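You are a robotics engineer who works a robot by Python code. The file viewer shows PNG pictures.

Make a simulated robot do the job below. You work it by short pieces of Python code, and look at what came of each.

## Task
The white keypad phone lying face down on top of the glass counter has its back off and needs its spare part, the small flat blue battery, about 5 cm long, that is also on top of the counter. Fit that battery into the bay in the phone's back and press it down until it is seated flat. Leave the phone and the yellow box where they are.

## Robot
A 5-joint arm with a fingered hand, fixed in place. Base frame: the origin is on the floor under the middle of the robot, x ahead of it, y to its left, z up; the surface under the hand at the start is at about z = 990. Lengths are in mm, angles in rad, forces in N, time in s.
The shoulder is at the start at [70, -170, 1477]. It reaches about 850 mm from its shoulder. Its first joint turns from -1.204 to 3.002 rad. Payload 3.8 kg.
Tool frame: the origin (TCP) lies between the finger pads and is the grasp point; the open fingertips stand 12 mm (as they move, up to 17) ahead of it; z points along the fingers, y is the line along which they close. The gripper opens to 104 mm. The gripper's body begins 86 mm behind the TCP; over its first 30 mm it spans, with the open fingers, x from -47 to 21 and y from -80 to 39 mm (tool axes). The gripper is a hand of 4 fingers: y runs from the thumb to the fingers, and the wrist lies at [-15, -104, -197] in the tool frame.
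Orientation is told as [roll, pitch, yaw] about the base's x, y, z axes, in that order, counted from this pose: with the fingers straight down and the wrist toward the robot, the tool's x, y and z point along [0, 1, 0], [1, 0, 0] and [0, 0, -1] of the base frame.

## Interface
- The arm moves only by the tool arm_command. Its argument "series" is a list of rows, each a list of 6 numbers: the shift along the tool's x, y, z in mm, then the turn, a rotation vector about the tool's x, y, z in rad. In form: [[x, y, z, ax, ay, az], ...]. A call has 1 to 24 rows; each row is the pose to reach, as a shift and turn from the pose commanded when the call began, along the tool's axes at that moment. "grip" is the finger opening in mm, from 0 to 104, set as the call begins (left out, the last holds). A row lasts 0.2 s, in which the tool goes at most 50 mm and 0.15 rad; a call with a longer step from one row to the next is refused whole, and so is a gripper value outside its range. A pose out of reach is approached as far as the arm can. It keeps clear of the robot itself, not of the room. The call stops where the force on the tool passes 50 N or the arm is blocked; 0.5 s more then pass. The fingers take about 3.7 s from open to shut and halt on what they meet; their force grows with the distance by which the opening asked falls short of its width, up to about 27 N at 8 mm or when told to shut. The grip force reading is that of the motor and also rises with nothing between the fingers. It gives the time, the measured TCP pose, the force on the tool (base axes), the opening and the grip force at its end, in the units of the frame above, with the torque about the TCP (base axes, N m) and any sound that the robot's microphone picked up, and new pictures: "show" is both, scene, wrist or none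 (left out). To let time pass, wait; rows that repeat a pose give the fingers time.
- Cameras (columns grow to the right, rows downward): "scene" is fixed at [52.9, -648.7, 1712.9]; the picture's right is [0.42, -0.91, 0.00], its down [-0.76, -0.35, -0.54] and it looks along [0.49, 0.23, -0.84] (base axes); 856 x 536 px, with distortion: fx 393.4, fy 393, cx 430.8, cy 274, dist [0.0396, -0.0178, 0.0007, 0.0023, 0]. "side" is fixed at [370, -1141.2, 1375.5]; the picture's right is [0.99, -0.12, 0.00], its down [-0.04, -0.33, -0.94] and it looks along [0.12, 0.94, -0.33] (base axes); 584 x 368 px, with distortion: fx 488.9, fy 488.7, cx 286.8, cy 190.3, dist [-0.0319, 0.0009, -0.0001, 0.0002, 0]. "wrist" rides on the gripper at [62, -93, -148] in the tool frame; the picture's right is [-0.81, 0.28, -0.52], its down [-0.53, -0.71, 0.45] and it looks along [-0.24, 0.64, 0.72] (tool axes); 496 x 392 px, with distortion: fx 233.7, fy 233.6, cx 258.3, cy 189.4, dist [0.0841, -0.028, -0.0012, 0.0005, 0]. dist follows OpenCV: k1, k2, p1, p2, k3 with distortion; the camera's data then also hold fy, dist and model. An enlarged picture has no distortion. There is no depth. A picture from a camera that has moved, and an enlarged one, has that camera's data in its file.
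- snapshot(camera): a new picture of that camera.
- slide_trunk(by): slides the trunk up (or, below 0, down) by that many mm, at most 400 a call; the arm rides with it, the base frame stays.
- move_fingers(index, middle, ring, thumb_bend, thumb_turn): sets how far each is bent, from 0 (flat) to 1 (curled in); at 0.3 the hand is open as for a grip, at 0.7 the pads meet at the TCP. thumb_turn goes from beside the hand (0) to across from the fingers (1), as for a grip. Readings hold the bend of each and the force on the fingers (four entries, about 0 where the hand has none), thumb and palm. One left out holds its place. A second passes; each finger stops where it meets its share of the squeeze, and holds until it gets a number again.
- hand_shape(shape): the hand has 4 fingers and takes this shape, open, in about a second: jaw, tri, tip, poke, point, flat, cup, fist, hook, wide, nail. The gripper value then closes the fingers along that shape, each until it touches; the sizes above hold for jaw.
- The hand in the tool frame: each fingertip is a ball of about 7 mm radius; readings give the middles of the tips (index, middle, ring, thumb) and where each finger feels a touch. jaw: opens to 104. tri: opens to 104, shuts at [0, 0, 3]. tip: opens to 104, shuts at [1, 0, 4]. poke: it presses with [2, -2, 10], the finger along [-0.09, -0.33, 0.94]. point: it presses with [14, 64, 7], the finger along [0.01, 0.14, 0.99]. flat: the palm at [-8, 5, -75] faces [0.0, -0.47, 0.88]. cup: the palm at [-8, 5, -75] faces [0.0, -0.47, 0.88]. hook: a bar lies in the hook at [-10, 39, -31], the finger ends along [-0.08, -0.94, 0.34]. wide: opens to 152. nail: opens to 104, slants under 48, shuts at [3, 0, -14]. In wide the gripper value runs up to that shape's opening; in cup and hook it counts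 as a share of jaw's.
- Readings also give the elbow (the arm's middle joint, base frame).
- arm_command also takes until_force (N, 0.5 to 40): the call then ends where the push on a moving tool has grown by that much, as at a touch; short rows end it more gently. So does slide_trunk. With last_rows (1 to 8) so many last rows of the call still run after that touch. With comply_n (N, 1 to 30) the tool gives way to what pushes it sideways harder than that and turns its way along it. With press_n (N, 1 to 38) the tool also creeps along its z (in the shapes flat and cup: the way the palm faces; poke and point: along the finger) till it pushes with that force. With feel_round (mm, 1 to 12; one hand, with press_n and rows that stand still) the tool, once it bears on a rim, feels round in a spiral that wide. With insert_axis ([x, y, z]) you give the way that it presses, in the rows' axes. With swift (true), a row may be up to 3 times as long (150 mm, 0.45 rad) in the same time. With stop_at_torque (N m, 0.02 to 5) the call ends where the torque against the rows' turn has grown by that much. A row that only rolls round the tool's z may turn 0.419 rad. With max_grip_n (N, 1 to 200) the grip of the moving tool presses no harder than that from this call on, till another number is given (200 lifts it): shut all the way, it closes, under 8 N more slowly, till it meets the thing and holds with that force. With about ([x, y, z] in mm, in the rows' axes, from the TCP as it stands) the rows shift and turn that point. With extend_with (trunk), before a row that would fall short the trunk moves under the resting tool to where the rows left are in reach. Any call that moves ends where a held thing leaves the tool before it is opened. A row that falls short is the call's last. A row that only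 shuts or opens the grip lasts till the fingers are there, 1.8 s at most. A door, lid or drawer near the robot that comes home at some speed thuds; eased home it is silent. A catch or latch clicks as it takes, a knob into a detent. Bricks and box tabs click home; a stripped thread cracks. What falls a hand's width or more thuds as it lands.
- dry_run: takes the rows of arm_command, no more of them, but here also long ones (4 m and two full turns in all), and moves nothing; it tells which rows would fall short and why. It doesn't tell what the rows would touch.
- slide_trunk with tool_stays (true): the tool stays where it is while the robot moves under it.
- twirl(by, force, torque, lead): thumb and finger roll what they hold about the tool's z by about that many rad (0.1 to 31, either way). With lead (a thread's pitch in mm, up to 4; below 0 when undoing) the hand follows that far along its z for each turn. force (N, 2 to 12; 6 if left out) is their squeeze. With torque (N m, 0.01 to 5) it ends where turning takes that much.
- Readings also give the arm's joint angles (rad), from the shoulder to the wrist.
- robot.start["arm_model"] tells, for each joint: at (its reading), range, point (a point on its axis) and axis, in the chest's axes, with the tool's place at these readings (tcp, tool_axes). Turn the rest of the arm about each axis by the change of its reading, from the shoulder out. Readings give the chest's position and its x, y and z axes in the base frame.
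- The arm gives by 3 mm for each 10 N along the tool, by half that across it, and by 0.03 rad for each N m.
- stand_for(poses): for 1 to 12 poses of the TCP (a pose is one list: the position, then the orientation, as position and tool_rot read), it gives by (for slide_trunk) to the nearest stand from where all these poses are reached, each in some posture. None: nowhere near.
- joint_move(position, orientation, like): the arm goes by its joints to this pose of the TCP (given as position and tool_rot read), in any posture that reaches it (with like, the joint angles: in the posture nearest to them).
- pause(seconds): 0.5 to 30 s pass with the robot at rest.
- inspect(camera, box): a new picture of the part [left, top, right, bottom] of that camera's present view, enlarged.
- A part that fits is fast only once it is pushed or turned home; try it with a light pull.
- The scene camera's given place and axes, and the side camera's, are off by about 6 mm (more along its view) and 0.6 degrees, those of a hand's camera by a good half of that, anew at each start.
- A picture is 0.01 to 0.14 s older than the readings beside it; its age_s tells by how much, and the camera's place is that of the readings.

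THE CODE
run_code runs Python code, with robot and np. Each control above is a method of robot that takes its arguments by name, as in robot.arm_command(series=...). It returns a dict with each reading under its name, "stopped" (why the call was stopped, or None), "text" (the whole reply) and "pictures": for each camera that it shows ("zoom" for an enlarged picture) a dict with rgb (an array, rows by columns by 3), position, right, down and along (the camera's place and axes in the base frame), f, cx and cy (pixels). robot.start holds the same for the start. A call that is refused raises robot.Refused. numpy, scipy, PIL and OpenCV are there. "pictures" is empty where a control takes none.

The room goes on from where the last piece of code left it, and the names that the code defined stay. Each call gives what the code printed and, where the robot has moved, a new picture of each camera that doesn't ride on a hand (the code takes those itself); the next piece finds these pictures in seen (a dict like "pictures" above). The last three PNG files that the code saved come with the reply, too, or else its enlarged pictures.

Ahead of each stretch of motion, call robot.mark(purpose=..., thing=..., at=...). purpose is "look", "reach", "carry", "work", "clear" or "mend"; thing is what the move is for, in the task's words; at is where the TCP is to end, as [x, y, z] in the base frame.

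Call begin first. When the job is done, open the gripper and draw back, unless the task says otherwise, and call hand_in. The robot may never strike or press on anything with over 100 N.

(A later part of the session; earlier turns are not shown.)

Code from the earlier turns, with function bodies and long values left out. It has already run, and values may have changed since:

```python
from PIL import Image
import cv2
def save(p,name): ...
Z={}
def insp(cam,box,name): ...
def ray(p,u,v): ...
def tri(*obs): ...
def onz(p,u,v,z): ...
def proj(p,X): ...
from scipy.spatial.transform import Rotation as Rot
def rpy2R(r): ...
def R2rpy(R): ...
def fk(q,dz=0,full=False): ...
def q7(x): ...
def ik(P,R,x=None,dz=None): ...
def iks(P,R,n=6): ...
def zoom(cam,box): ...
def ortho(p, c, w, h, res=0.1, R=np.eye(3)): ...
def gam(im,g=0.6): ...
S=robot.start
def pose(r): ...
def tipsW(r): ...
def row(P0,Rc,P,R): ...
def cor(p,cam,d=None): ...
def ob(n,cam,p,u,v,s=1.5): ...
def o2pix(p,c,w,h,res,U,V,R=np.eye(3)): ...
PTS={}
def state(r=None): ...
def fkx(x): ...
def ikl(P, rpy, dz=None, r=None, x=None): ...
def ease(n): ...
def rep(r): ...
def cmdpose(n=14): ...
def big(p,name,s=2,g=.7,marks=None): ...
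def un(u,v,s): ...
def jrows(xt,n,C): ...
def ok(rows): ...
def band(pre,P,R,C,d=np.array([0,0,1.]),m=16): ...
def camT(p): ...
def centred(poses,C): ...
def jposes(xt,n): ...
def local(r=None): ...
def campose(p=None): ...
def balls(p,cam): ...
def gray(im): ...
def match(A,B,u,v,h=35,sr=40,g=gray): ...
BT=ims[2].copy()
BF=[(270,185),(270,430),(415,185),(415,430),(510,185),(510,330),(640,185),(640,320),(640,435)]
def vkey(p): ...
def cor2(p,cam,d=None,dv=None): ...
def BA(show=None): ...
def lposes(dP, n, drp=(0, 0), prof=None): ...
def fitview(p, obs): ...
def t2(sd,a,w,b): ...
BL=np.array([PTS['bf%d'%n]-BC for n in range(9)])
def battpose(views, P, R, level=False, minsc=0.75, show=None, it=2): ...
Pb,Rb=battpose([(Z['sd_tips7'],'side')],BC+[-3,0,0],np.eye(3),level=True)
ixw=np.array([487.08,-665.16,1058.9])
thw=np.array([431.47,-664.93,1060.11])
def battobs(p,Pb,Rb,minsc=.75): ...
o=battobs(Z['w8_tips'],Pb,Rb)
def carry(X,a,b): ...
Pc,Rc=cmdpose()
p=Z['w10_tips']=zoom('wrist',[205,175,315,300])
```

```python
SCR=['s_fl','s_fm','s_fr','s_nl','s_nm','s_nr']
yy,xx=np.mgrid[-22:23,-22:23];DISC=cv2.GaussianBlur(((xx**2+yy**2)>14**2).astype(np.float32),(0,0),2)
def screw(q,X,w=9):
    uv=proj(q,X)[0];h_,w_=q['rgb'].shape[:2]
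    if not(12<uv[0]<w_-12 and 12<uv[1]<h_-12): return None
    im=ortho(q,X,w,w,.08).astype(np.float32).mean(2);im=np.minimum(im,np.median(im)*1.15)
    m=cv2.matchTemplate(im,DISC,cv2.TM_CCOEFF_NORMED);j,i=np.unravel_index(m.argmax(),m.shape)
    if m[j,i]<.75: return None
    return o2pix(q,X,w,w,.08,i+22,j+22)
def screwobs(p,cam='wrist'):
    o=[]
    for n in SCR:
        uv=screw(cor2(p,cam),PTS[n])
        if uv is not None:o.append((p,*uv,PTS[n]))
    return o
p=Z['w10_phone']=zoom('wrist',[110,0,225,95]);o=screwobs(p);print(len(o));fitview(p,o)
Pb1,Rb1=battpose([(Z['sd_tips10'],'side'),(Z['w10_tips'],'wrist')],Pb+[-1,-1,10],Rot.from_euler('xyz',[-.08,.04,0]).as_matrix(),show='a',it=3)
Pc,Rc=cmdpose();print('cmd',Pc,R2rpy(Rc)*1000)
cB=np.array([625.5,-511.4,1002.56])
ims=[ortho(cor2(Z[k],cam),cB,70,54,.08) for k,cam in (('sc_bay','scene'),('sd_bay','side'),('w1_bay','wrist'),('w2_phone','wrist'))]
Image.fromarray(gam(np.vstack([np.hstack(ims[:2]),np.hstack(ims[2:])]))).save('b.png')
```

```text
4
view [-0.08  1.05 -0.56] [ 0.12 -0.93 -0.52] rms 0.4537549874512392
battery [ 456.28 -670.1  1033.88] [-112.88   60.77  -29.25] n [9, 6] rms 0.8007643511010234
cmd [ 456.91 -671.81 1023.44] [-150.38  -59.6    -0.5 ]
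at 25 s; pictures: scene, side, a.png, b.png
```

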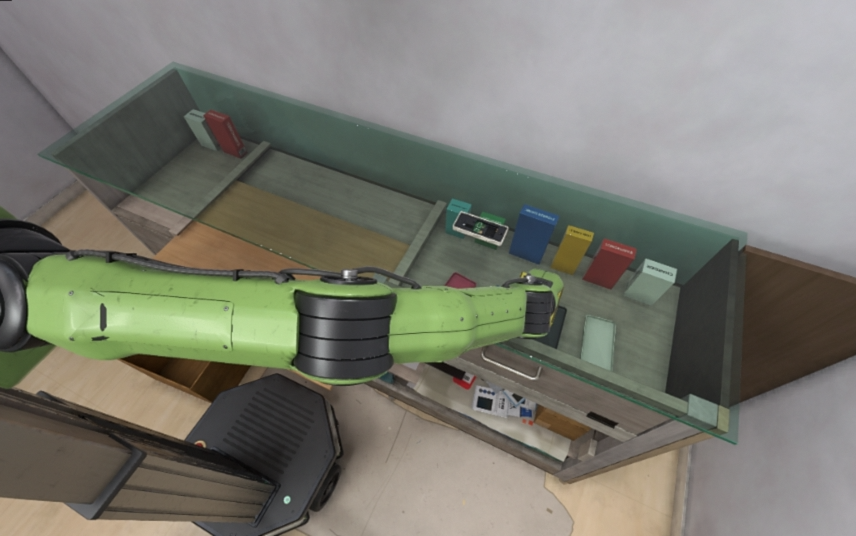

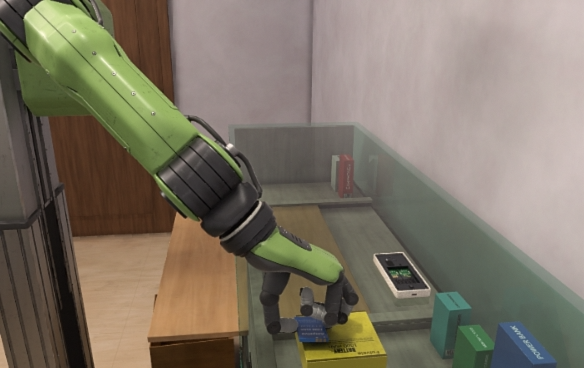

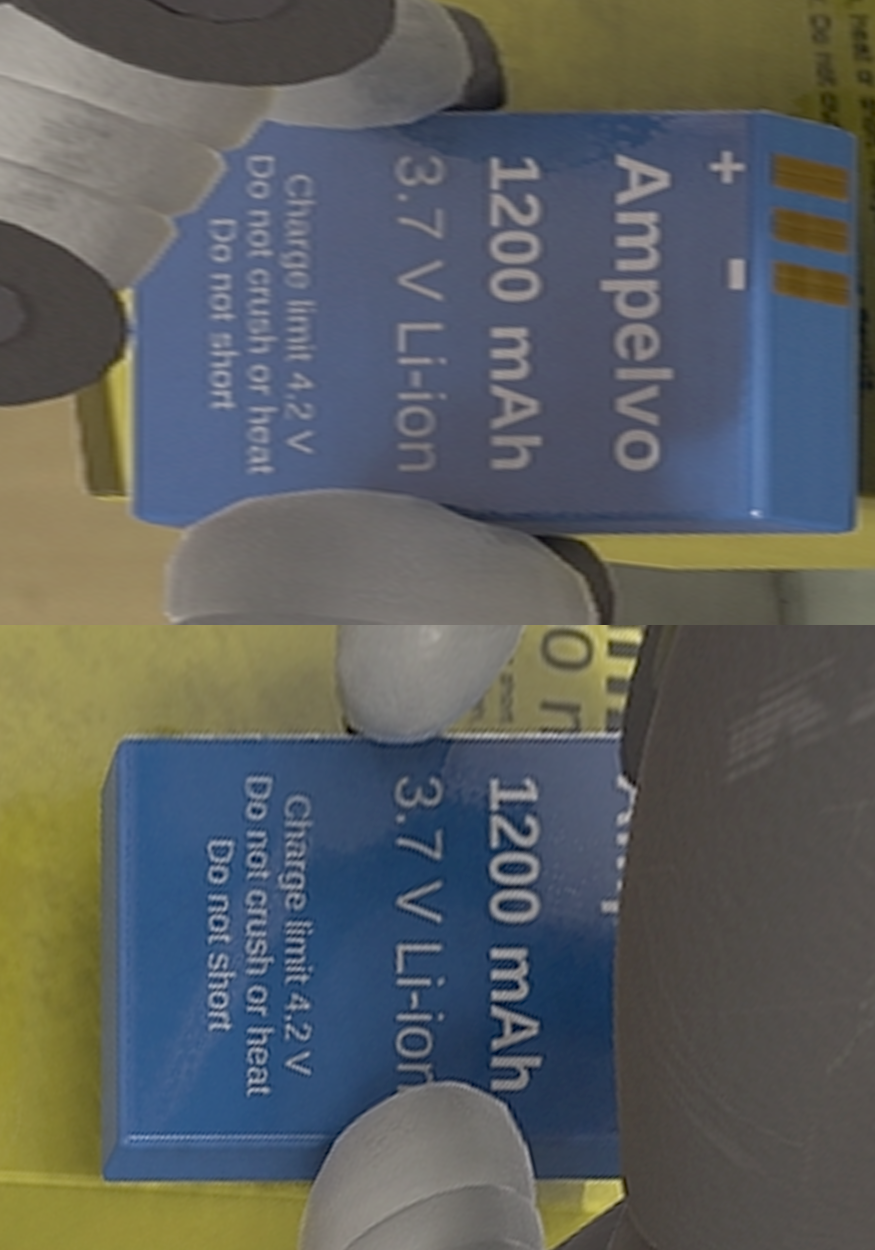

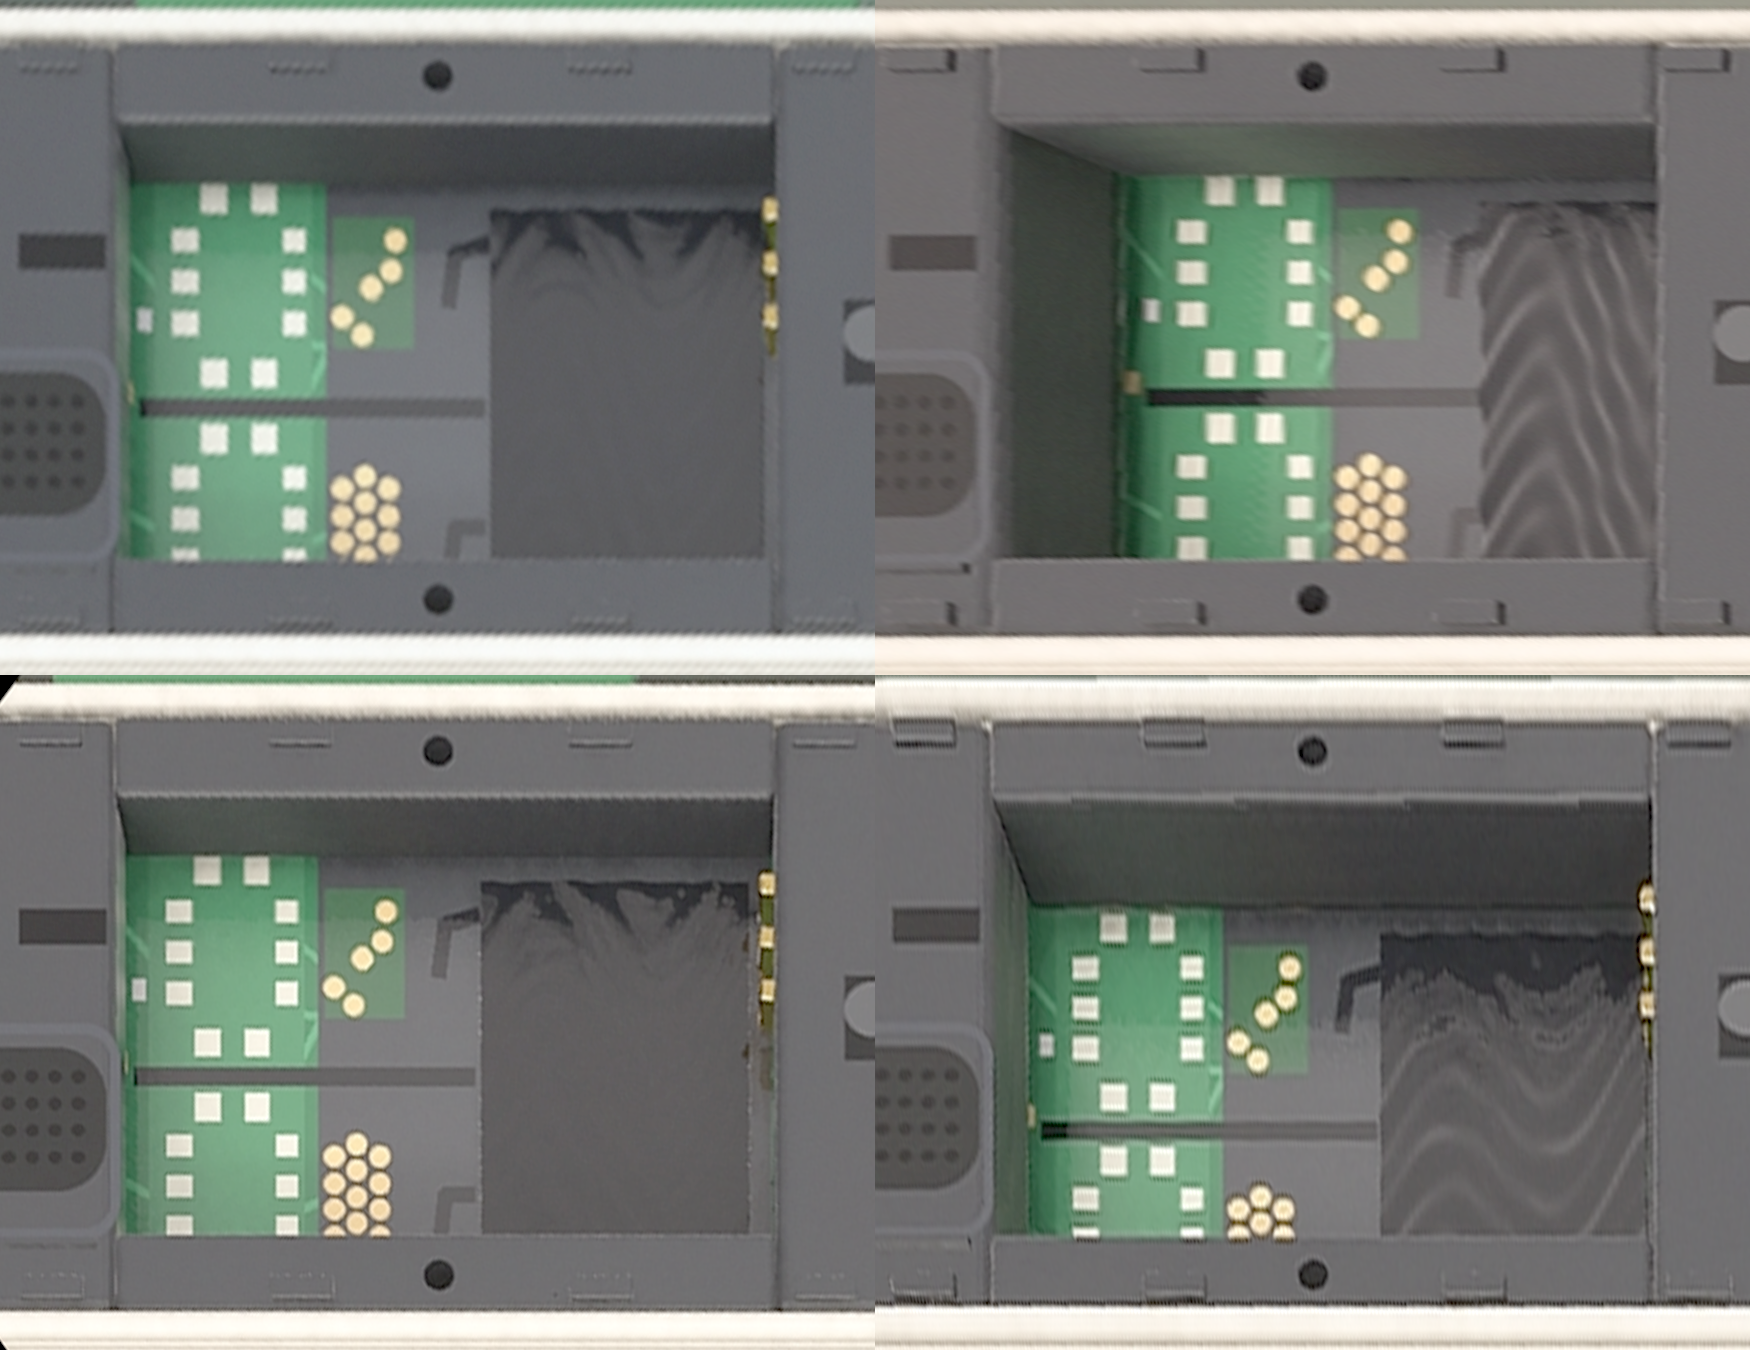

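```python
Rh=Rc.T@Rb1;Ph=Rc.T@(Pb1-Pc);print('in hand',Ph)
print('ix',*t2('sd_tips10',(767,364),'w10_tips',(727,278)));print('th',*t2('sd_tips10',(345,399),'w10_tips',(609,671)))
ixl=Rc.T@(t2('sd_tips10',(767,364),'w10_tips',(727,278))[0]-Pc);thl=Rc.T@(t2('sd_tips10',(345,399),'w10_tips',(609,671))[0]-Pc)
print('tips in battery frame',Rh.T@(ixl-Ph),Rh.T@(thl-Ph))
CORN=np.array([[sx*16.2,sy*25.25,z] for z in (0,-5) for sy in (-1,1) for sx in (1,-1)])
def E(r): return Rot.from_euler('xyz',r).as_matrix()
def toolfor(Pbt,rb):
    R=E(rb)@Rh.T;return np.array(Pbt)-R@Ph,R2rpy(R)
for pb in (.03,.07,.11):
    for rb in (0,.04,.07,.09,.11,.13):
        P,rp=toolfor([625.3,-512,1009.5],[rb,pb,0]);x,e=ikl(P,rp,x=np.array([-.9,2.4,.95,.6,2.4,-300]));print(rb,pb,P,rp*1000,x,round(e,2))
sc=cor(S['pictures']['scene'],'scene');sd=cor(S['pictures']['side'],'side')
print('desk corner',*tri((sc,330,389),(sd,149,335)),*tri((sc,123,284),(sd,176,210)))
o,d=ray(sd,113,45);print('chest front/bottom',o+d*(-100-o[1])/d[1]);o,d=ray(sd,100,47);print(o+d*(-100-o[1])/d[1])
```

```text
in hand [  0.12  -0.   -10.6 ]
ix [ 477.15 -667.43 1036.95] [np.float64(0.14004573790182548), np.float64(0.14004573790173563)]
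th [ 433.88 -666.63 1035.79] [np.float64(0.2023302498462245), np.float64(0.2023302498461975)]
tips in battery frame [20.56  2.77  4.67] [-22.57   2.74   0.86]
0 0.03 [ 626.29 -512.5   998.96] [-38.   -92.84  15.05] [  -0.86    2.35    1.14    0.4     2.31 -306.51] 0.0
0.04 0.03 [ 626.29 -512.08  998.95] [  2.15 -93.34  10.12] [  -0.83    2.35    1.1     0.48    2.34 -327.62] 0.0
0.07 0.03 [ 626.29 -511.77  998.95] [ 32.27 -93.59   6.41] [  -0.81    2.35    1.07    0.54    2.36 -346.26] 0.0
0.09 0.03 [ 626.29 -511.56  998.96] [ 52.35 -93.69   3.93] [  -0.79    2.36    1.04    0.59    2.38 -360.81] 0.0
0.11 0.03 [ 626.29 -511.35  998.97] [ 72.43 -93.75   1.45] [  -0.78    2.36    1.      0.65    2.4  -378.16] 0.0
0.13 0.03 [ 626.29 -511.14  998.99] [ 92.51 -93.75  -1.03] [  -0.76    2.37    0.95    0.72    2.43 -400.94] 0.0
0 0.07 [ 625.87 -512.5   998.93] [-37.4  -52.84  15.01] [  -0.9     2.37    1.1     0.44    2.33 -296.86] 0.0
0.04 0.07 [ 625.87 -512.08  998.92] [  2.56 -53.34  10.09] [  -0.87    2.37    1.06    0.52    2.36 -318.73] 0.0
0.07 0.07 [ 625.87 -511.77  998.92] [ 32.53 -53.59   6.39] [  -0.85    2.37    1.03    0.58    2.38 -338.  ] 0.0
0.09 0.07 [ 625.87 -511.56  998.93] [ 52.51 -53.69   3.92] [  -0.83    2.37    1.      0.63    2.4  -353.05] 0.0
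0.11 0.07 [ 625.87 -511.35  998.94] [ 72.49 -53.75   1.45] [  -0.81    2.38    0.96    0.69    2.42 -371.09] 0.0
0.13 0.07 [ 625.87 -511.14  998.95] [ 92.47 -53.75  -1.03] [  -0.8     2.39    0.91    0.77    2.44 -395.2 ] 0.0
0 0.11 [ 625.45 -512.5   998.92] [-36.8  -12.85  14.99] [  -0.94    2.39    1.06    0.48    2.35 -287.95] 0.0
0.04 0.11 [ 625.45 -512.08  998.91] [  2.96 -13.35  10.07] [  -0.91    2.39    1.02    0.56    2.38 -310.73] 0.0
0.07 0.11 [ 625.45 -511.77  998.91] [ 32.78 -13.59   6.38] [  -0.89    2.39    0.98    0.63    2.4  -330.83] 0.0
0.09 0.11 [ 625.45 -511.56  998.91] [ 52.66 -13.69   3.91] [  -0.87    2.39    0.95    0.68    2.42 -346.62] 0.0
0.11 0.11 [ 625.45 -511.35  998.93] [ 72.55 -13.75   1.44] [  -0.85    2.4     0.91    0.74    2.44 -365.76] 0.0
0.13 0.11 [ 625.45 -511.14  998.94] [ 92.43 -13.75  -1.03] [  -0.83    2.41    0.85    0.82    2.46 -392.52] 0.0
desk corner [ 197.35 -306.17  779.39] [np.float64(2.239184450692073), np.float64(2.2391844506920857)] [198.65 360.47 784.89] [np.float64(6.405141111125362), np.float64(6.40514111112523)]
chest front/bottom [ 149.16 -100.   1319.72]
[ 123.57 -100.   1316.17]
at 25 s; pictures: none, as the robot has not moved
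```

```python
DECK=1002.3
Pt,rp=toolfor([625.4,-512.2,DECK+6.3],[.12,.10,0]);xg,e=ikl(Pt,rp,x=np.array([-.9,2.4,.95,.6,2.4,-300]));print(Pt,rp*1000,xg,e)
def normal(x):
    F,_=local();P,R=F(x);J=[]
    for i in range(5):
        y=x.copy();y[i]+=1e-4;p,r=F(y);J.append(np.r_[p-P,Rot.from_matrix(r@R.T).as_rotvec()]/1e-4)
    n=np.linalg.svd(np.array(J))[2][-1];n=n/np.linalg.norm(n[:3]);return n*np.sign(n[0])
def smooth(n):
    t=np.arange(1,n+1)/n;return .15*t+.85*(3*t*t-2*t**3)
def cpath(xt,prof):
    F,x=local();rows=[];sh=0;out=[];C=(Pc,Rc)
    for s in prof:
        y=np.r_[x[:5]+(xt[:5]-x[:5])*s,x[5]];P,R=F(y);n=normal(y)[:3];P=P+n*sh
        if not ok(rows+[row(*C,P,R)]):
            for t in (2,-2,4,-4,7,-7):
                if ok(rows+[row(*C,P+n*t,R)]): P=P+n*t;sh+=t;break
            else: raise Exception('no band')
        b=band(rows,P,R,C,n,m=12);c=(b[0]+b[1])/2;sh+=c;P=P+n*c
        rows.append(row(*C,P,R));out.append((P,R));print(P,R2rpy(R)*1000,b,round(sh,1),n)
    return rows,out
rows,ps=cpath(xg,smooth(16))
```

```text
[ 625.66 -511.44  998.03] [ 82.48 -23.75   0.21] [  -0.83    2.4     0.9     0.77    2.44 -380.44] 2.8197663841612217e-13
[ 461.23 -670.22 1027.38] [-145.29  -61.2    -0.01] [-2.625, 3.1875] 0.3 [ 0.63 -0.55 -0.56]
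[ 469.23 -666.81 1035.17] [-135.53  -63.99    0.9 ] [-2.8125, 3.1875] 0.5 [ 0.64 -0.55 -0.54]
[ 480.04 -661.42 1046.45] [-121.82  -67.35    2.09] [-3.1875, 2.8125] 0.3 [ 0.65 -0.55 -0.53]
[ 492.97 -654.03 1060.6 ] [-104.9   -70.56    3.43] [-3.5625, 2.625] -0.2 [ 0.66 -0.55 -0.5 ]
[ 506.7  -644.15 1077.46] [-85.57 -72.95   4.75] [-4.875, 1.6875] -1.8 [ 0.68 -0.55 -0.48]
[ 522.57 -633.49 1095.02] [-64.64 -73.98   5.92] [-3.0, 3.5625] -1.5 [ 0.71 -0.55 -0.44]
[ 538.53 -621.06 1113.71] [-42.95 -73.28   6.81] [-3.375, 3.5625] -1.4 [ 0.73 -0.55 -0.41]
[ 555.6  -608.28 1132.12] [-21.31 -70.66   7.31] [-1.5, 5.625] 0.7 [ 0.75 -0.54 -0.37]
[ 570.43 -593.43 1151.15] [ -0.48 -66.2    7.36] [-3.5625, 3.9375] 0.8 [ 0.78 -0.53 -0.34]
[ 583.55 -577.76 1169.64] [ 18.89 -60.17   6.93] [-4.3125, 3.5625] 0.5 [ 0.8  -0.52 -0.3 ]
[ 594.83 -562.03 1186.89] [ 36.26 -53.02   6.05] [-4.6875, 3.375] -0.2 [ 0.82 -0.51 -0.27]
[ 605.26 -547.63 1202.06] [ 51.21 -45.36   4.82] [-3.75, 4.6875] 0.3 [ 0.84 -0.49 -0.24]
[ 613.33 -534.45 1215.11] [ 63.48 -37.89   3.4 ] [-4.5, 4.3125] 0.2 [ 0.85 -0.48 -0.21]
[ 620.99 -524.34 1225.14] [ 72.87 -31.33   2.  ] [-2.8125, 6.1875] 1.9 [ 0.87 -0.46 -0.19]
[ 625.27 -516.48 1232.4 ] [ 79.25 -26.41   0.85] [-4.5, 4.6875] 2.0 [ 0.88 -0.45 -0.17]
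[ 626.81 -512.03 1236.27] [ 82.48 -23.75   0.21] [-5.25, 3.9375] 1.3 [ 0.88 -0.45 -0.16]
at 25 s; pictures: scene, side
```

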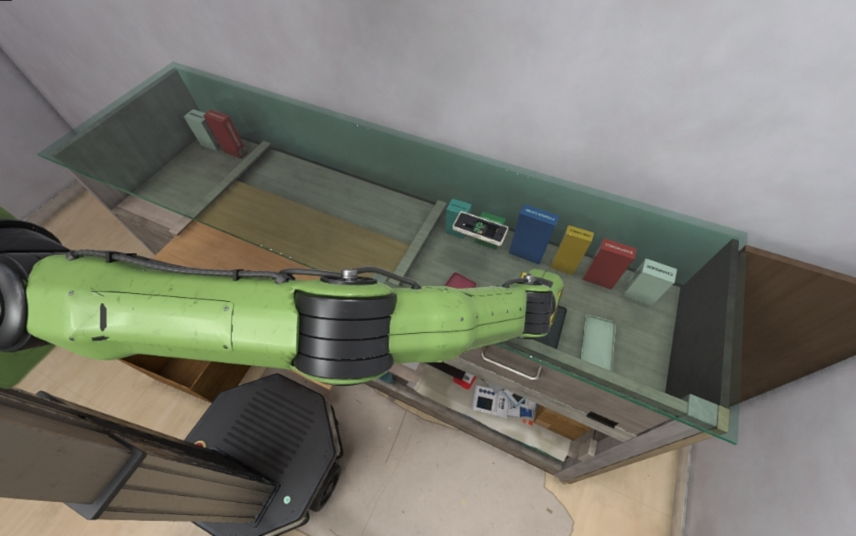

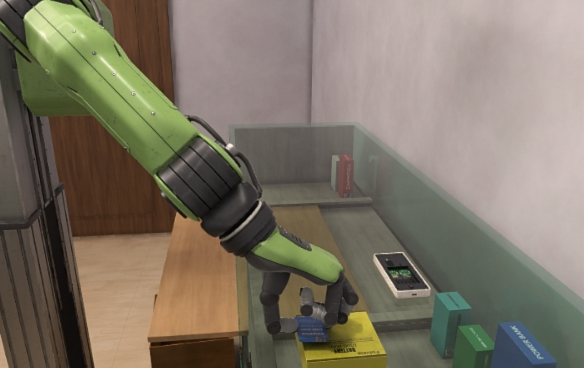

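```python
F,x=local();prof=smooth(16)
shs=np.polyval(np.polyfit(np.r_[0,0,prof],[0,0,.3,.5,.3,-.2,-1.8,-1.5,-1.4,.7,.8,.5,-.2,.3,.2,1.9,2.0,1.3],2),prof)
ps=[]
for s,sh in zip(prof,shs):
    y=np.r_[x[:5]+(xg[:5]-x[:5])*s,x[5]];P,R=F(y);ps.append((P+normal(y)[:3]*sh*.6,R))
rows=[row(Pc,Rc,*p) for p in ps];assert ok(rows)
robot.mark(purpose='carry',thing='the small flat blue battery',at=[626,-511,998])
r=rep(robot.arm_command(series=rows))
if r['stopped'] is None and not any('out of reach' in k for k in r) and r['gripper_width']>22:
    rep(robot.slide_trunk(by=float(Pt[2]+14-ps[-1][0][2])))
Pw,Rw=campose();print('cam pose',Pw,R2rpy(Rw)*1000)
p=Z['sd11']=zoom('side',[362,240,442,302]);big(p,'a')
p=Z['w11']=zoom('wrist',[165,155,305,295]);big(p,'b',s=2.5)
p=Z['sc11']=zoom('scene',[448,205,514,252]);big(p,'c',s=1.5)
```

```text
{'stopped': None, 'clock': 29.0, 'position': [627.0, -511.2, 1236.7], 'tool_rot': [0.08, -0.027, 0.003], 'wrist_force': [0.6, 0.0, -0.2], 'moment': [0.0, -0.02, 0.02], 'gripper_width': 27.2, 'grasp_force': 2.6, 'finger forces': [2.9, 0.0, 0.0, 0.0, 2.9, 0.0], 'fingertips': [[1.4, 20.9, -12.9], [-7.3, -4.3, -53.8], [-24.8, -6.0, -60.5], [1.8, -21.9, -14.9]], 'joint angles': [-0.834, 2.402, 0.0, 0.897, 0.0, 0.764, 2.449], 'chest position': [-5.2, -8.7, 1333.9]}
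EXTRA {'touch': [[-1.1, 15.8, -7.9], None, None, [2.1, -15.6, -13.2]], "joints allow a turn about the tool's z of": [0.0, 0.0]}
{'stopped': None, 'clock': 32.1, 'position': [626.4, -510.5, 1013.5], 'tool_rot': [0.08, -0.027, 0.003], 'wrist_force': [0.0, 0.0, 0.0], 'moment': [0.0, 0.02, 0.02], 'gripper_width': 27.2, 'grasp_force': 2.9, 'finger forces': [2.9, 0.0, 0.1, 0.0, 2.8, 0.1], 'fingertips': [[1.4, 20.9, -12.9], [-7.3, -4.3, -53.8], [-24.8, -6.0, -60.5], [1.8, -21.9, -14.9]], 'joint angles': [-0.834, 2.402, 0.0, 0.892, 0.0, 0.77, 2.447], 'chest position': [-3.8, -5.7, 1110.6]}
EXTRA {'touch': [[-1.1, 16.4, -8.1], None, None, [2.1, -16.2, -13.3]]}
cam pose [ 626.39 -509.66 1014.11] [ 79.54 -25.11   1.7 ]
at 32 s; pictures: scene, side, a.png, b.png, c.png
```

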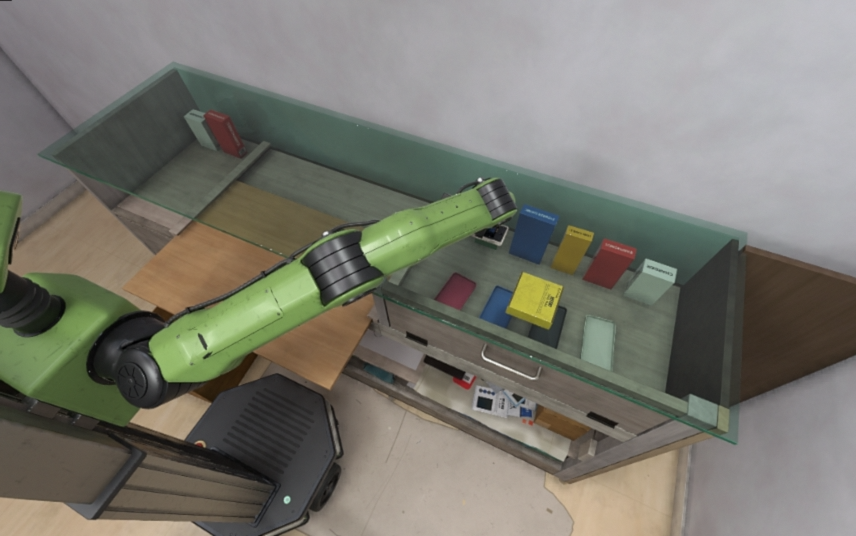

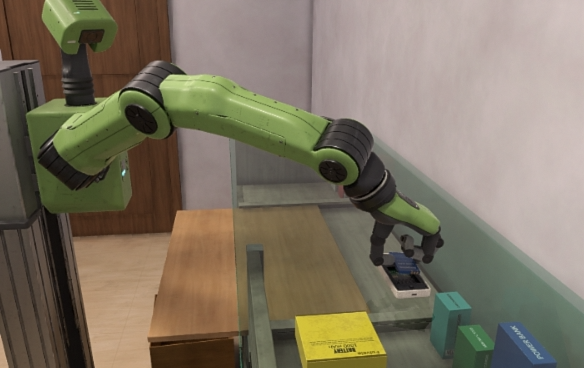

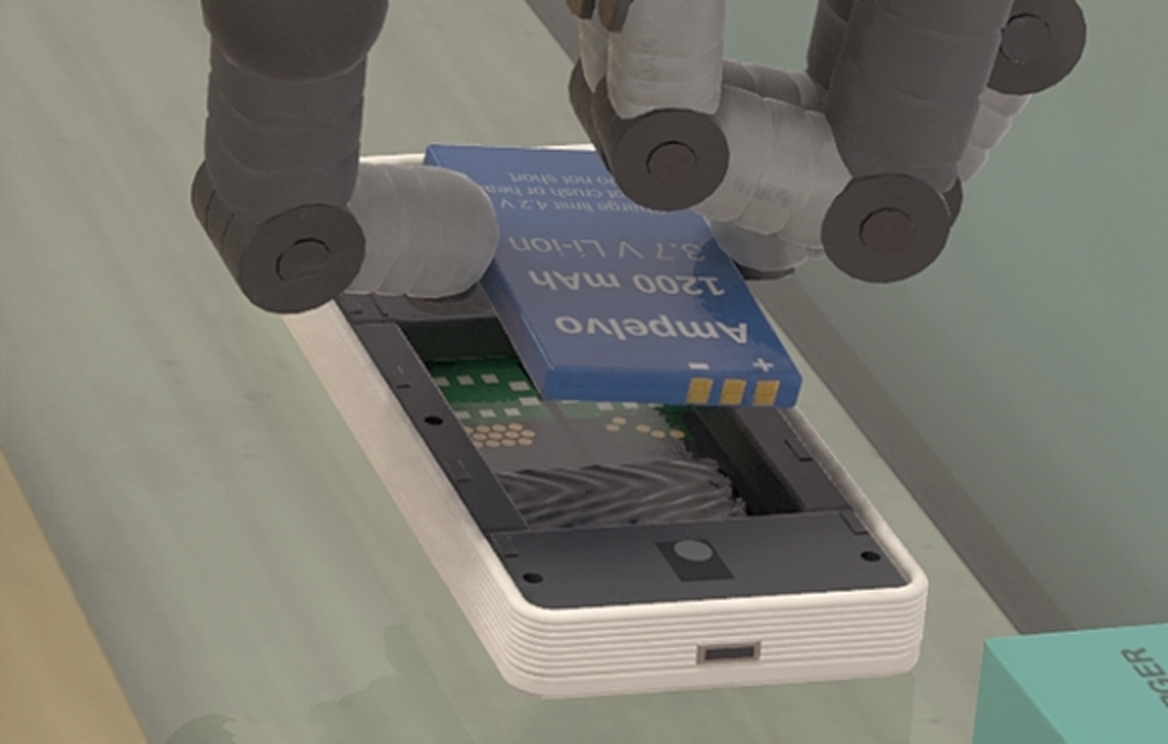

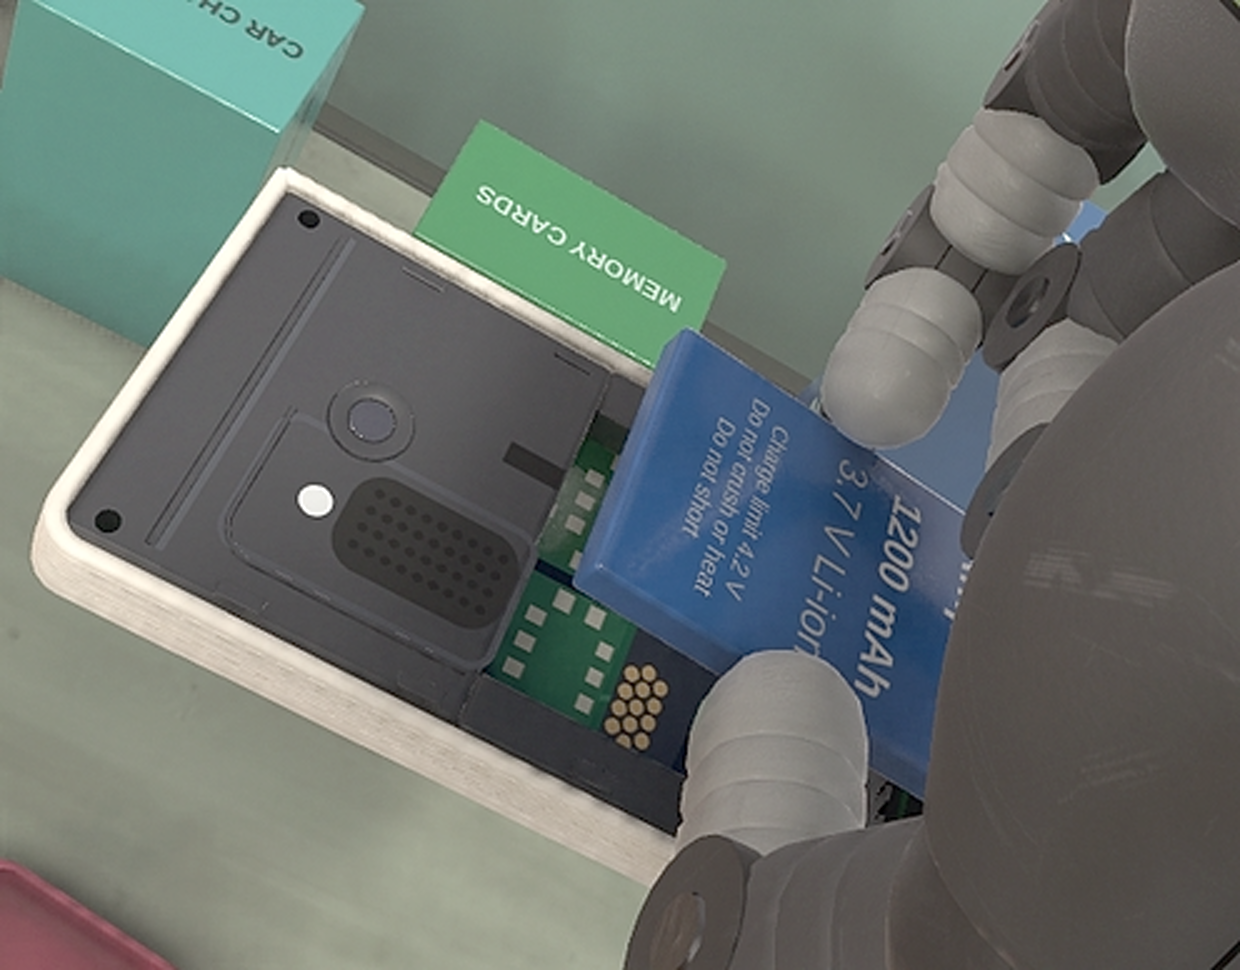

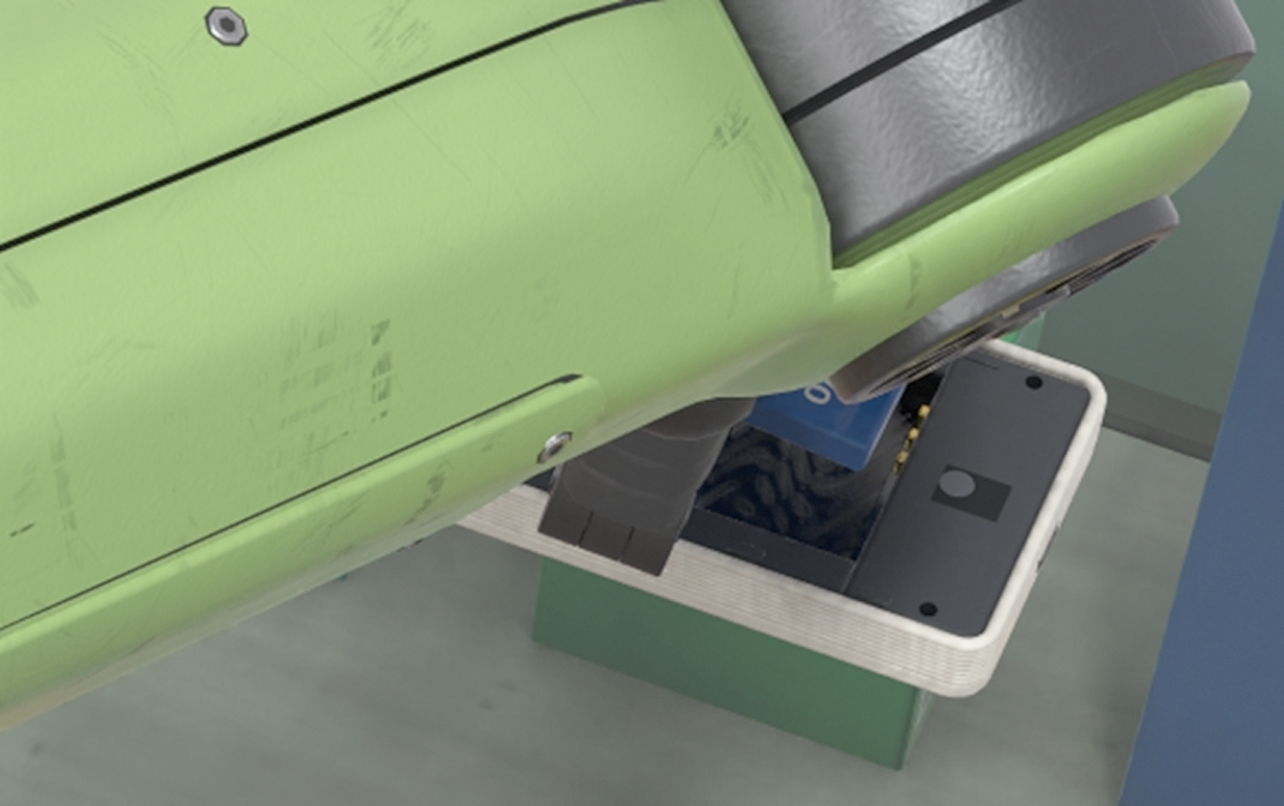

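```python
def gray2(im):
    g=np.sqrt(np.asarray(im).astype(np.float32).mean(2));return cv2.GaussianBlur(g,(0,0),2)-cv2.GaussianBlur(g,(0,0),20)
PF={}
def findf(q,name,X=None,R=np.eye(3),sr=35):
    X0,tm,h=PF[name];X=X0 if X is None else X
    uv=proj(q,X)[0];h_,w_=q['rgb'].shape[:2]
    if not(10<uv[0]<w_-10 and 10<uv[1]<h_-10): return None,0
    U,V,sc=match(tm,ortho(q,X,16,16,.08,R),100,100,h=h,sr=sr,g=gray2)
    return o2pix(q,X,16,16,.08,U,V,R),sc
q1=cor2(Z['w1_bay'],'wrist');q1b=cor2(Z['w1_phone'],'wrist')
seeds={'p%d'%i:(q1,un(*a,2.5),995.65,24) for i,a in enumerate([(388,325),(374,466),(349,365),(394,398),(398,441),(299,369),(274,393),(389,278),(414,255),(437,233),(617,369),(487,350)])}
seeds.update(flash=(q1b,(142,128.5),1003,30),fl=(q1b,(156.5,41),1002.56,20),nl=(q1b,(62,111),1002.56,20),rect=(q1,un(296,143,2.5),1002.4,30),
  fm=(q1,un(743,313,2.5),1002.56,20),nm=(q1,un(458,623,2.5),1002.56,20),fr=(q1,un(1121,606,2.5),1002.56,20),nr=(q1,un(876,932,2.5),1002.56,20),mic=(q1,un(969,733,2.5),1002.5,42))
old=[cor2(Z[k],c) for k,c in (('sc_phone','scene'),('sd_phone','side'),('sd_bay','side'),('w1_phone','wrist'),('w1_bay','wrist'),('w2_phone','wrist'))]
for n,(q,uv,z,h) in seeds.items():
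    X=onz(q,*uv,z);PF[n]=(X,ortho(q,X,16,16,.08),h);o=[]
    for qq in old:
        uv,sc=findf(qq,n,sr=18)
        if sc>.8:o.append((qq,*uv))
    X2,res=tri(*o);PF[n]=(X2,PF[n][1],h);print(n,X2,len(o),round(max(res),2))
PHP=np.zeros(3);PHR=np.eye(3)   # shift and turn of the phone about cB
def phX(X): return cB+PHP+PHR@(X-cB)
def phoneobs(p,cam,sr=22,minsc=.8):
    q=cor2(p,cam);o=[]
    for n in PF:
        X=phX(PF[n][0]);uv,sc=findf(q,n,X,PHR,sr)
        if sc>minsc:o.append((p,*uv,X))
    return o
Z['w11a']=zoom('wrist',[165,178,250,268]);Z['w11b']=zoom('wrist',[222,198,285,272])
p=Z['w11'];fitview(p,[(p,*un(309,219,2.5),PF['fl'][0]),(p,*un(108,520,2.5),PF['nl'][0]),(p,*un(316,501,2.5),PF['flash'][0]),(p,*un(595,677,2.5),PF['p1'][0])])
o=phoneobs(Z['w11a'],'wrist');print(len(o));fitview(Z['w11a'],o)
Pc,Rc=cmdpose();print('cmd',Pc,R2rpy(Rc)*1000)
Pb2,Rb2=battpose([(Z['sd11'],'side'),(Z['w11b'],'wrist')],Pw+Rw@Ph,Rw@Rh,show='a',it=3)
print(Pb2+CORN@Rb2.T)
big(Z['sc11'],'b',s=1.5,marks=proj(cor2(Z['sc11'],'scene'),Pb2+CORN@Rb2.T));big(Z['sd11'],'c',marks=proj(cor2(Z['sd11'],'side'),Pb2+CORN@Rb2.T));
```

```text
p0 [ 628.38 -491.95  995.68] 6 0.06
p1 [ 616.51 -498.52  995.68] 5 0.08
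p2 [ 622.92 -492.03  995.66] 6 0.06
p3 [ 622.96 -496.06  995.67] 6 0.06
p4 [ 619.83 -498.49  995.66] 6 0.06
p5 [ 619.69 -489.7   995.68] 6 0.08
p6 [ 616.43 -489.69  995.68] 5 0.06
p7 [ 632.21 -489.53  995.67] 6 0.06
p8 [ 635.6  -489.59  995.67] 6 0.06
p9 [ 638.84 -489.62  995.68] 6 0.06
p10 [ 639.05 -506.6   995.65] 6 0.06
p11 [ 632.4  -498.48  995.68] 6 0.06
flash [ 616.07 -462.44 1002.86] 5 0.08
fl [ 646.49 -446.02 1002.68] 3 0.04
nl [ 604.37 -445.75 1002.69] 3 0.04
rect [ 631.83 -478.97 1002.85] 6 0.06
fm [ 646.5  -511.35 1002.62] 6 0.05
nm [ 604.55 -511.36 1002.62] 6 0.05
fr [ 646.78 -549.81 1002.57] 6 0.05
nr [ 604.28 -549.87 1002.58] 6 0.07
mic [ 625.65 -546.21 1002.79] 6 0.05
view [ 0.36 -0.12 -0.14] [-0.55  0.91 -0.11] rms 0.6122045089572912
12
view [ 0.46  0.04 -0.39] [ 0.65  1.15 -0.07] rms 0.2870566888886096
cmd [ 626.12 -510.74 1012.96] [ 80.94 -23.37  -0.88]
battery [ 625.84 -511.79 1024.96] [106.86 102.    -0.66] n [8, 6] rms 0.1543413173131498
[[ 641.67 -536.91 1020.63]
 [ 609.44 -536.89 1023.93]
 [ 642.25 -486.7  1025.99]
 [ 610.02 -486.67 1029.29]
 [ 641.16 -536.37 1015.69]
 [ 608.93 -536.35 1018.98]
 [ 641.74 -486.16 1021.04]
 [ 609.51 -486.14 1024.34]]
at 32 s; pictures: scene, side, a.png, b.png, c.png
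```

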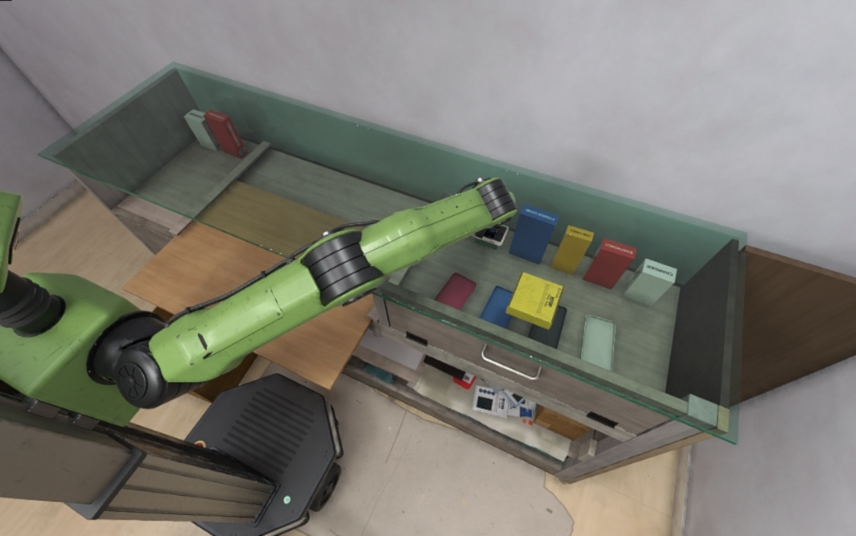

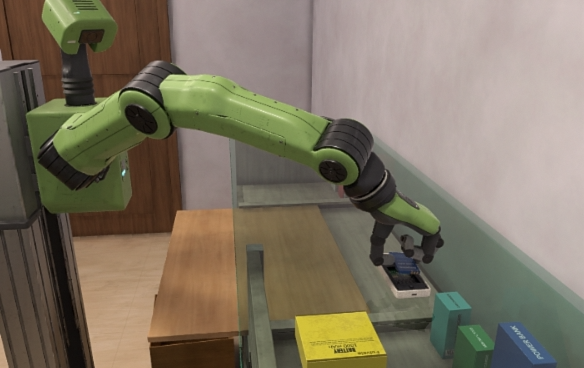

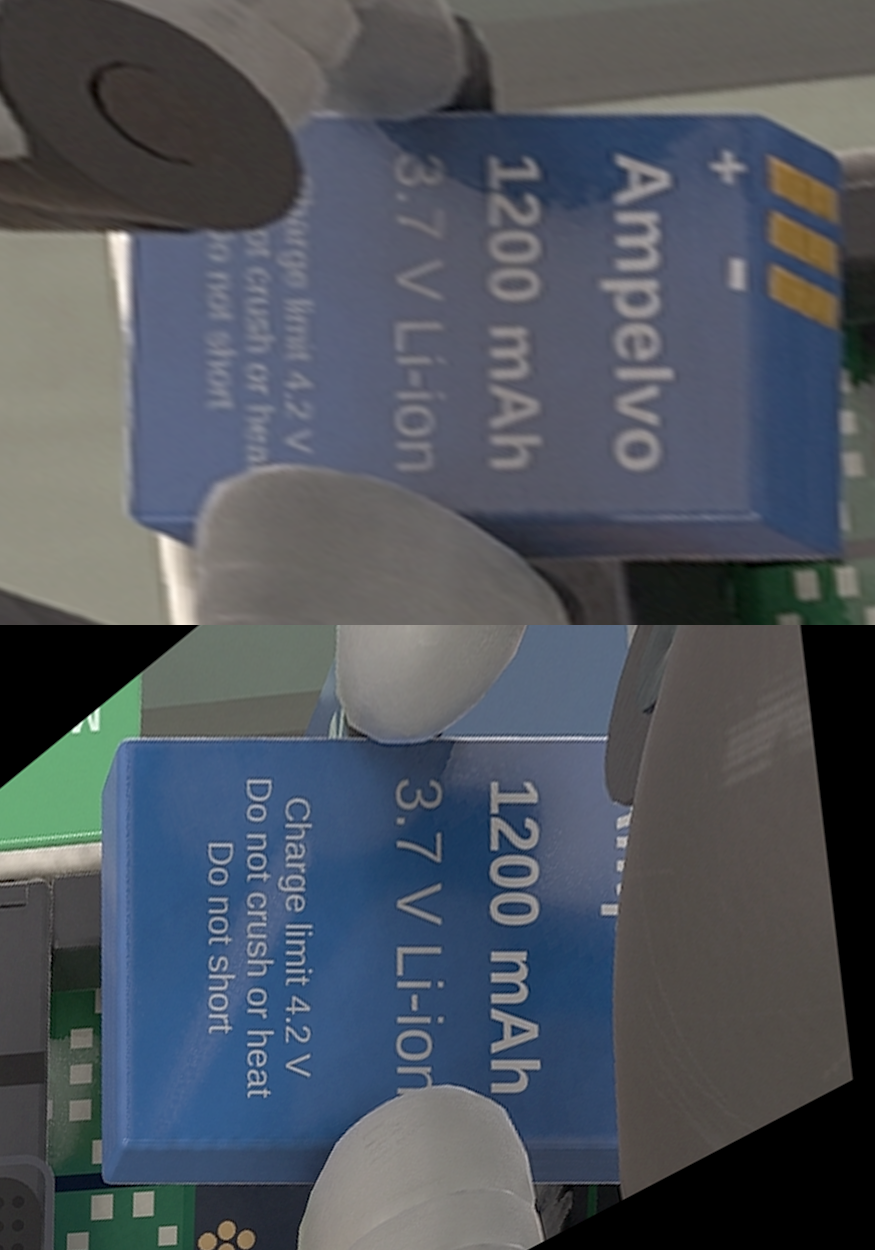

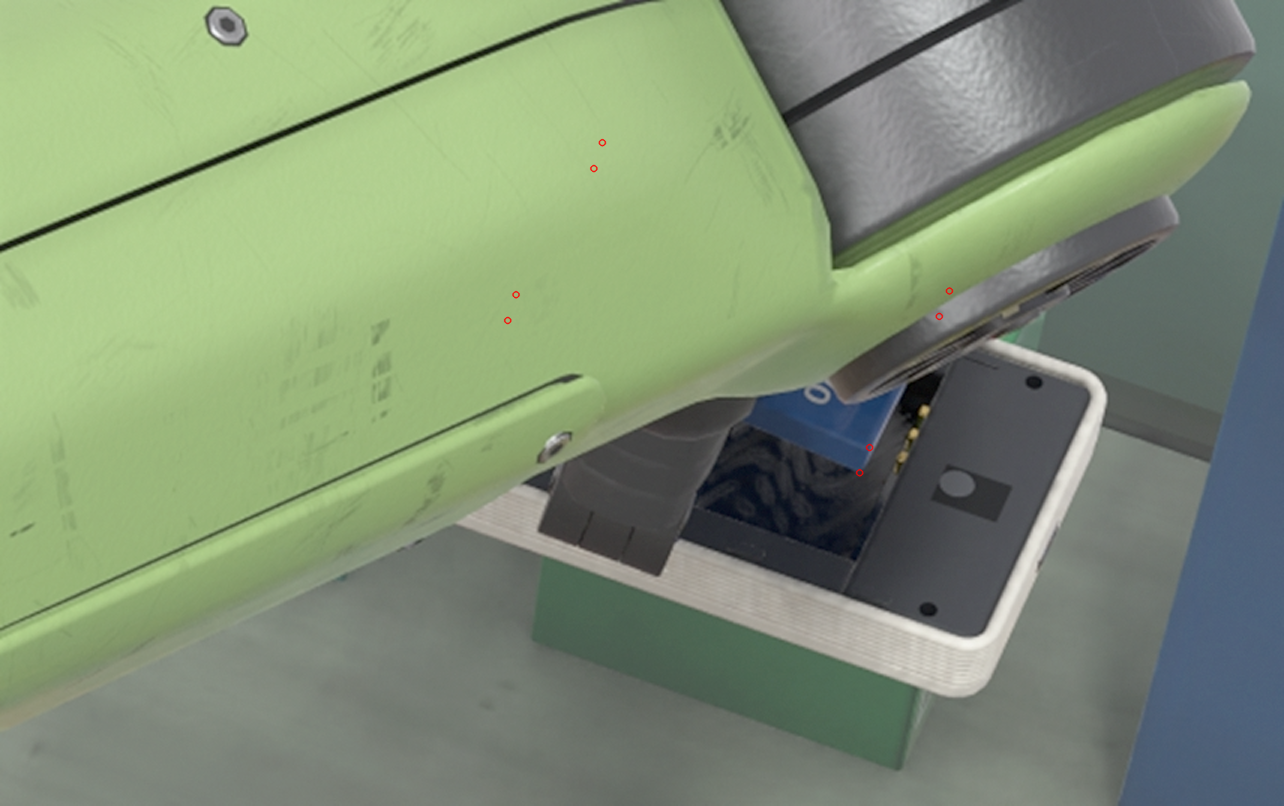

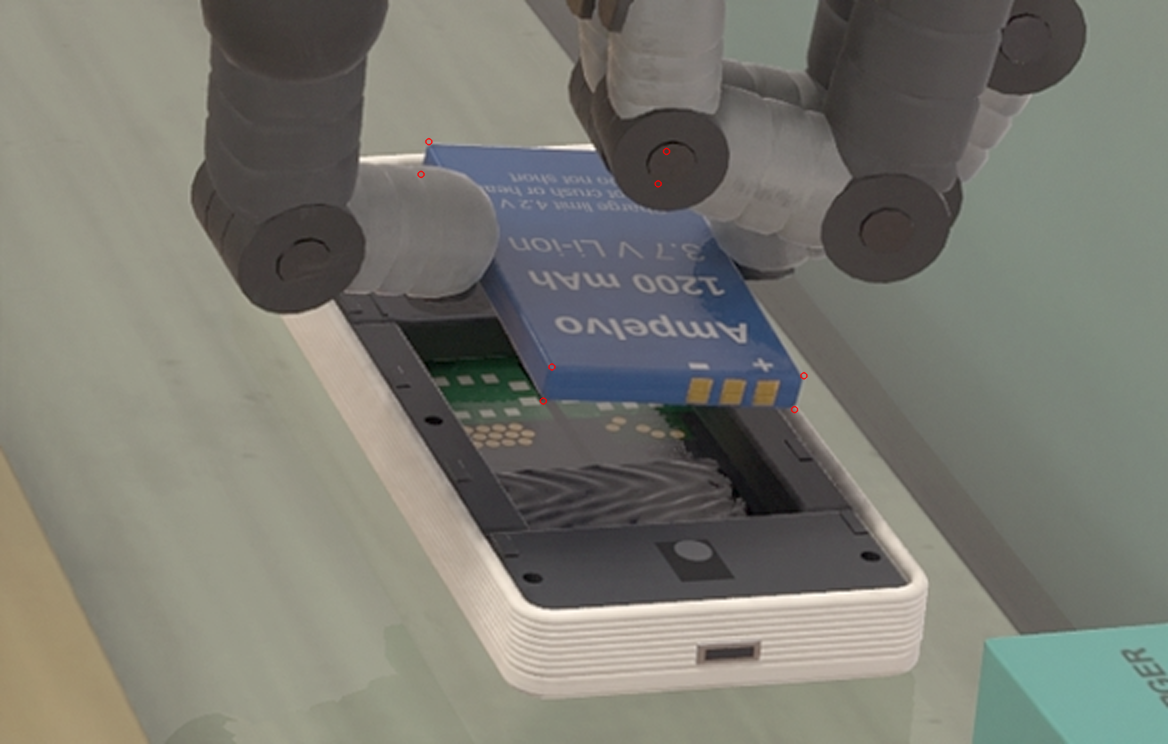

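```python
Rh=Rc.T@Rb2;Ph=Rc.T@(Pb2-Pc)
def look(Pg,Rg):
    sd=zoom('side',[366,245,438,300]);wa=zoom('wrist',[168,165,262,262]);wb=zoom('wrist',[218,194,288,276]);sc=zoom('scene',[462,212,512,248])
    o=phoneobs(wa,'wrist',sr=32,minsc=.85);fitview(wa,o);o=phoneobs(wa,'wrist',sr=12);print(len(o));fitview(wa,o)
    P,R=battpose([(sd,'side'),(wb,'wrist')],Pg,Rg,it=3)
    C=P+CORN@R.T;print(C[4:])
    for p,cam in ((sd,'side'),(sc,'scene')):
        o=phoneobs(p,cam);print(cam,'phone shift',[(onz(cor2(p,cam),u,v,X[2])-X)[:2].round(2) for _,u,v,X in o if X[2]>1000])
    big(sd,'a');big(wb,'b',s=2.5);big(sc,'c',s=1.5,marks=proj(cor2(sc,'scene'),C))
    return P,R
rep(robot.slide_trunk(by=-14.5,until_force=3))
Pb3,Rb3=look(Pb2+[0,0,-14.5],Rb2)
```

```text
{'stopped': None, 'clock': 33.5, 'position': [625.5, -510.3, 998.6], 'tool_rot': [0.083, -0.027, 0.002], 'wrist_force': [-0.1, -0.3, -0.8], 'moment': [0.01, 0.0, -0.01], 'gripper_width': 27.2, 'grasp_force': 3.2, 'finger forces': [2.8, 0.0, 0.0, 0.0, 2.9, 0.0], 'fingertips': [[1.4, 20.9, -12.9], [-7.3, -4.3, -53.8], [-24.8, -6.0, -60.5], [1.8, -21.9, -14.9]], 'joint angles': [-0.833, 2.398, 0.0, 0.897, 0.0, 0.766, 2.445], 'chest position': [-4.9, -7.6, 1097.6]}
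EXTRA {'touch': [[-1.1, 16.0, -8.1], None, None, [1.1, -15.8, -12.9]]}
view [ 0.38 -0.44 -0.46] [1.52 0.61 0.17] rms 0.19643140293236705
4
view [ 0.38 -0.45 -0.46] [1.49 0.61 0.18] rms 0.20010677893174708
battery [ 625.34 -511.96 1009.59] [109.78 102.99   1.89] n [8, 6] rms 0.049169516545343586
[[ 640.7  -536.48 1000.23]
 [ 608.48 -536.54 1003.56]
 [ 641.18 -486.28 1005.74]
 [ 608.95 -486.34 1009.07]]
side phone shift [array([-0.01, -0.07]), array([-0.07, -0.13]), array([ 0.01, -0.03]), array([-0.02, -0.13]), array([-0.01, -0.13]), array([ 0.04, -0.1 ])]
scene phone shift [array([0.06, 0.01]), array([0.06, 0.01])]
at 34 s; pictures: scene, side, a.png, b.png, c.png
```

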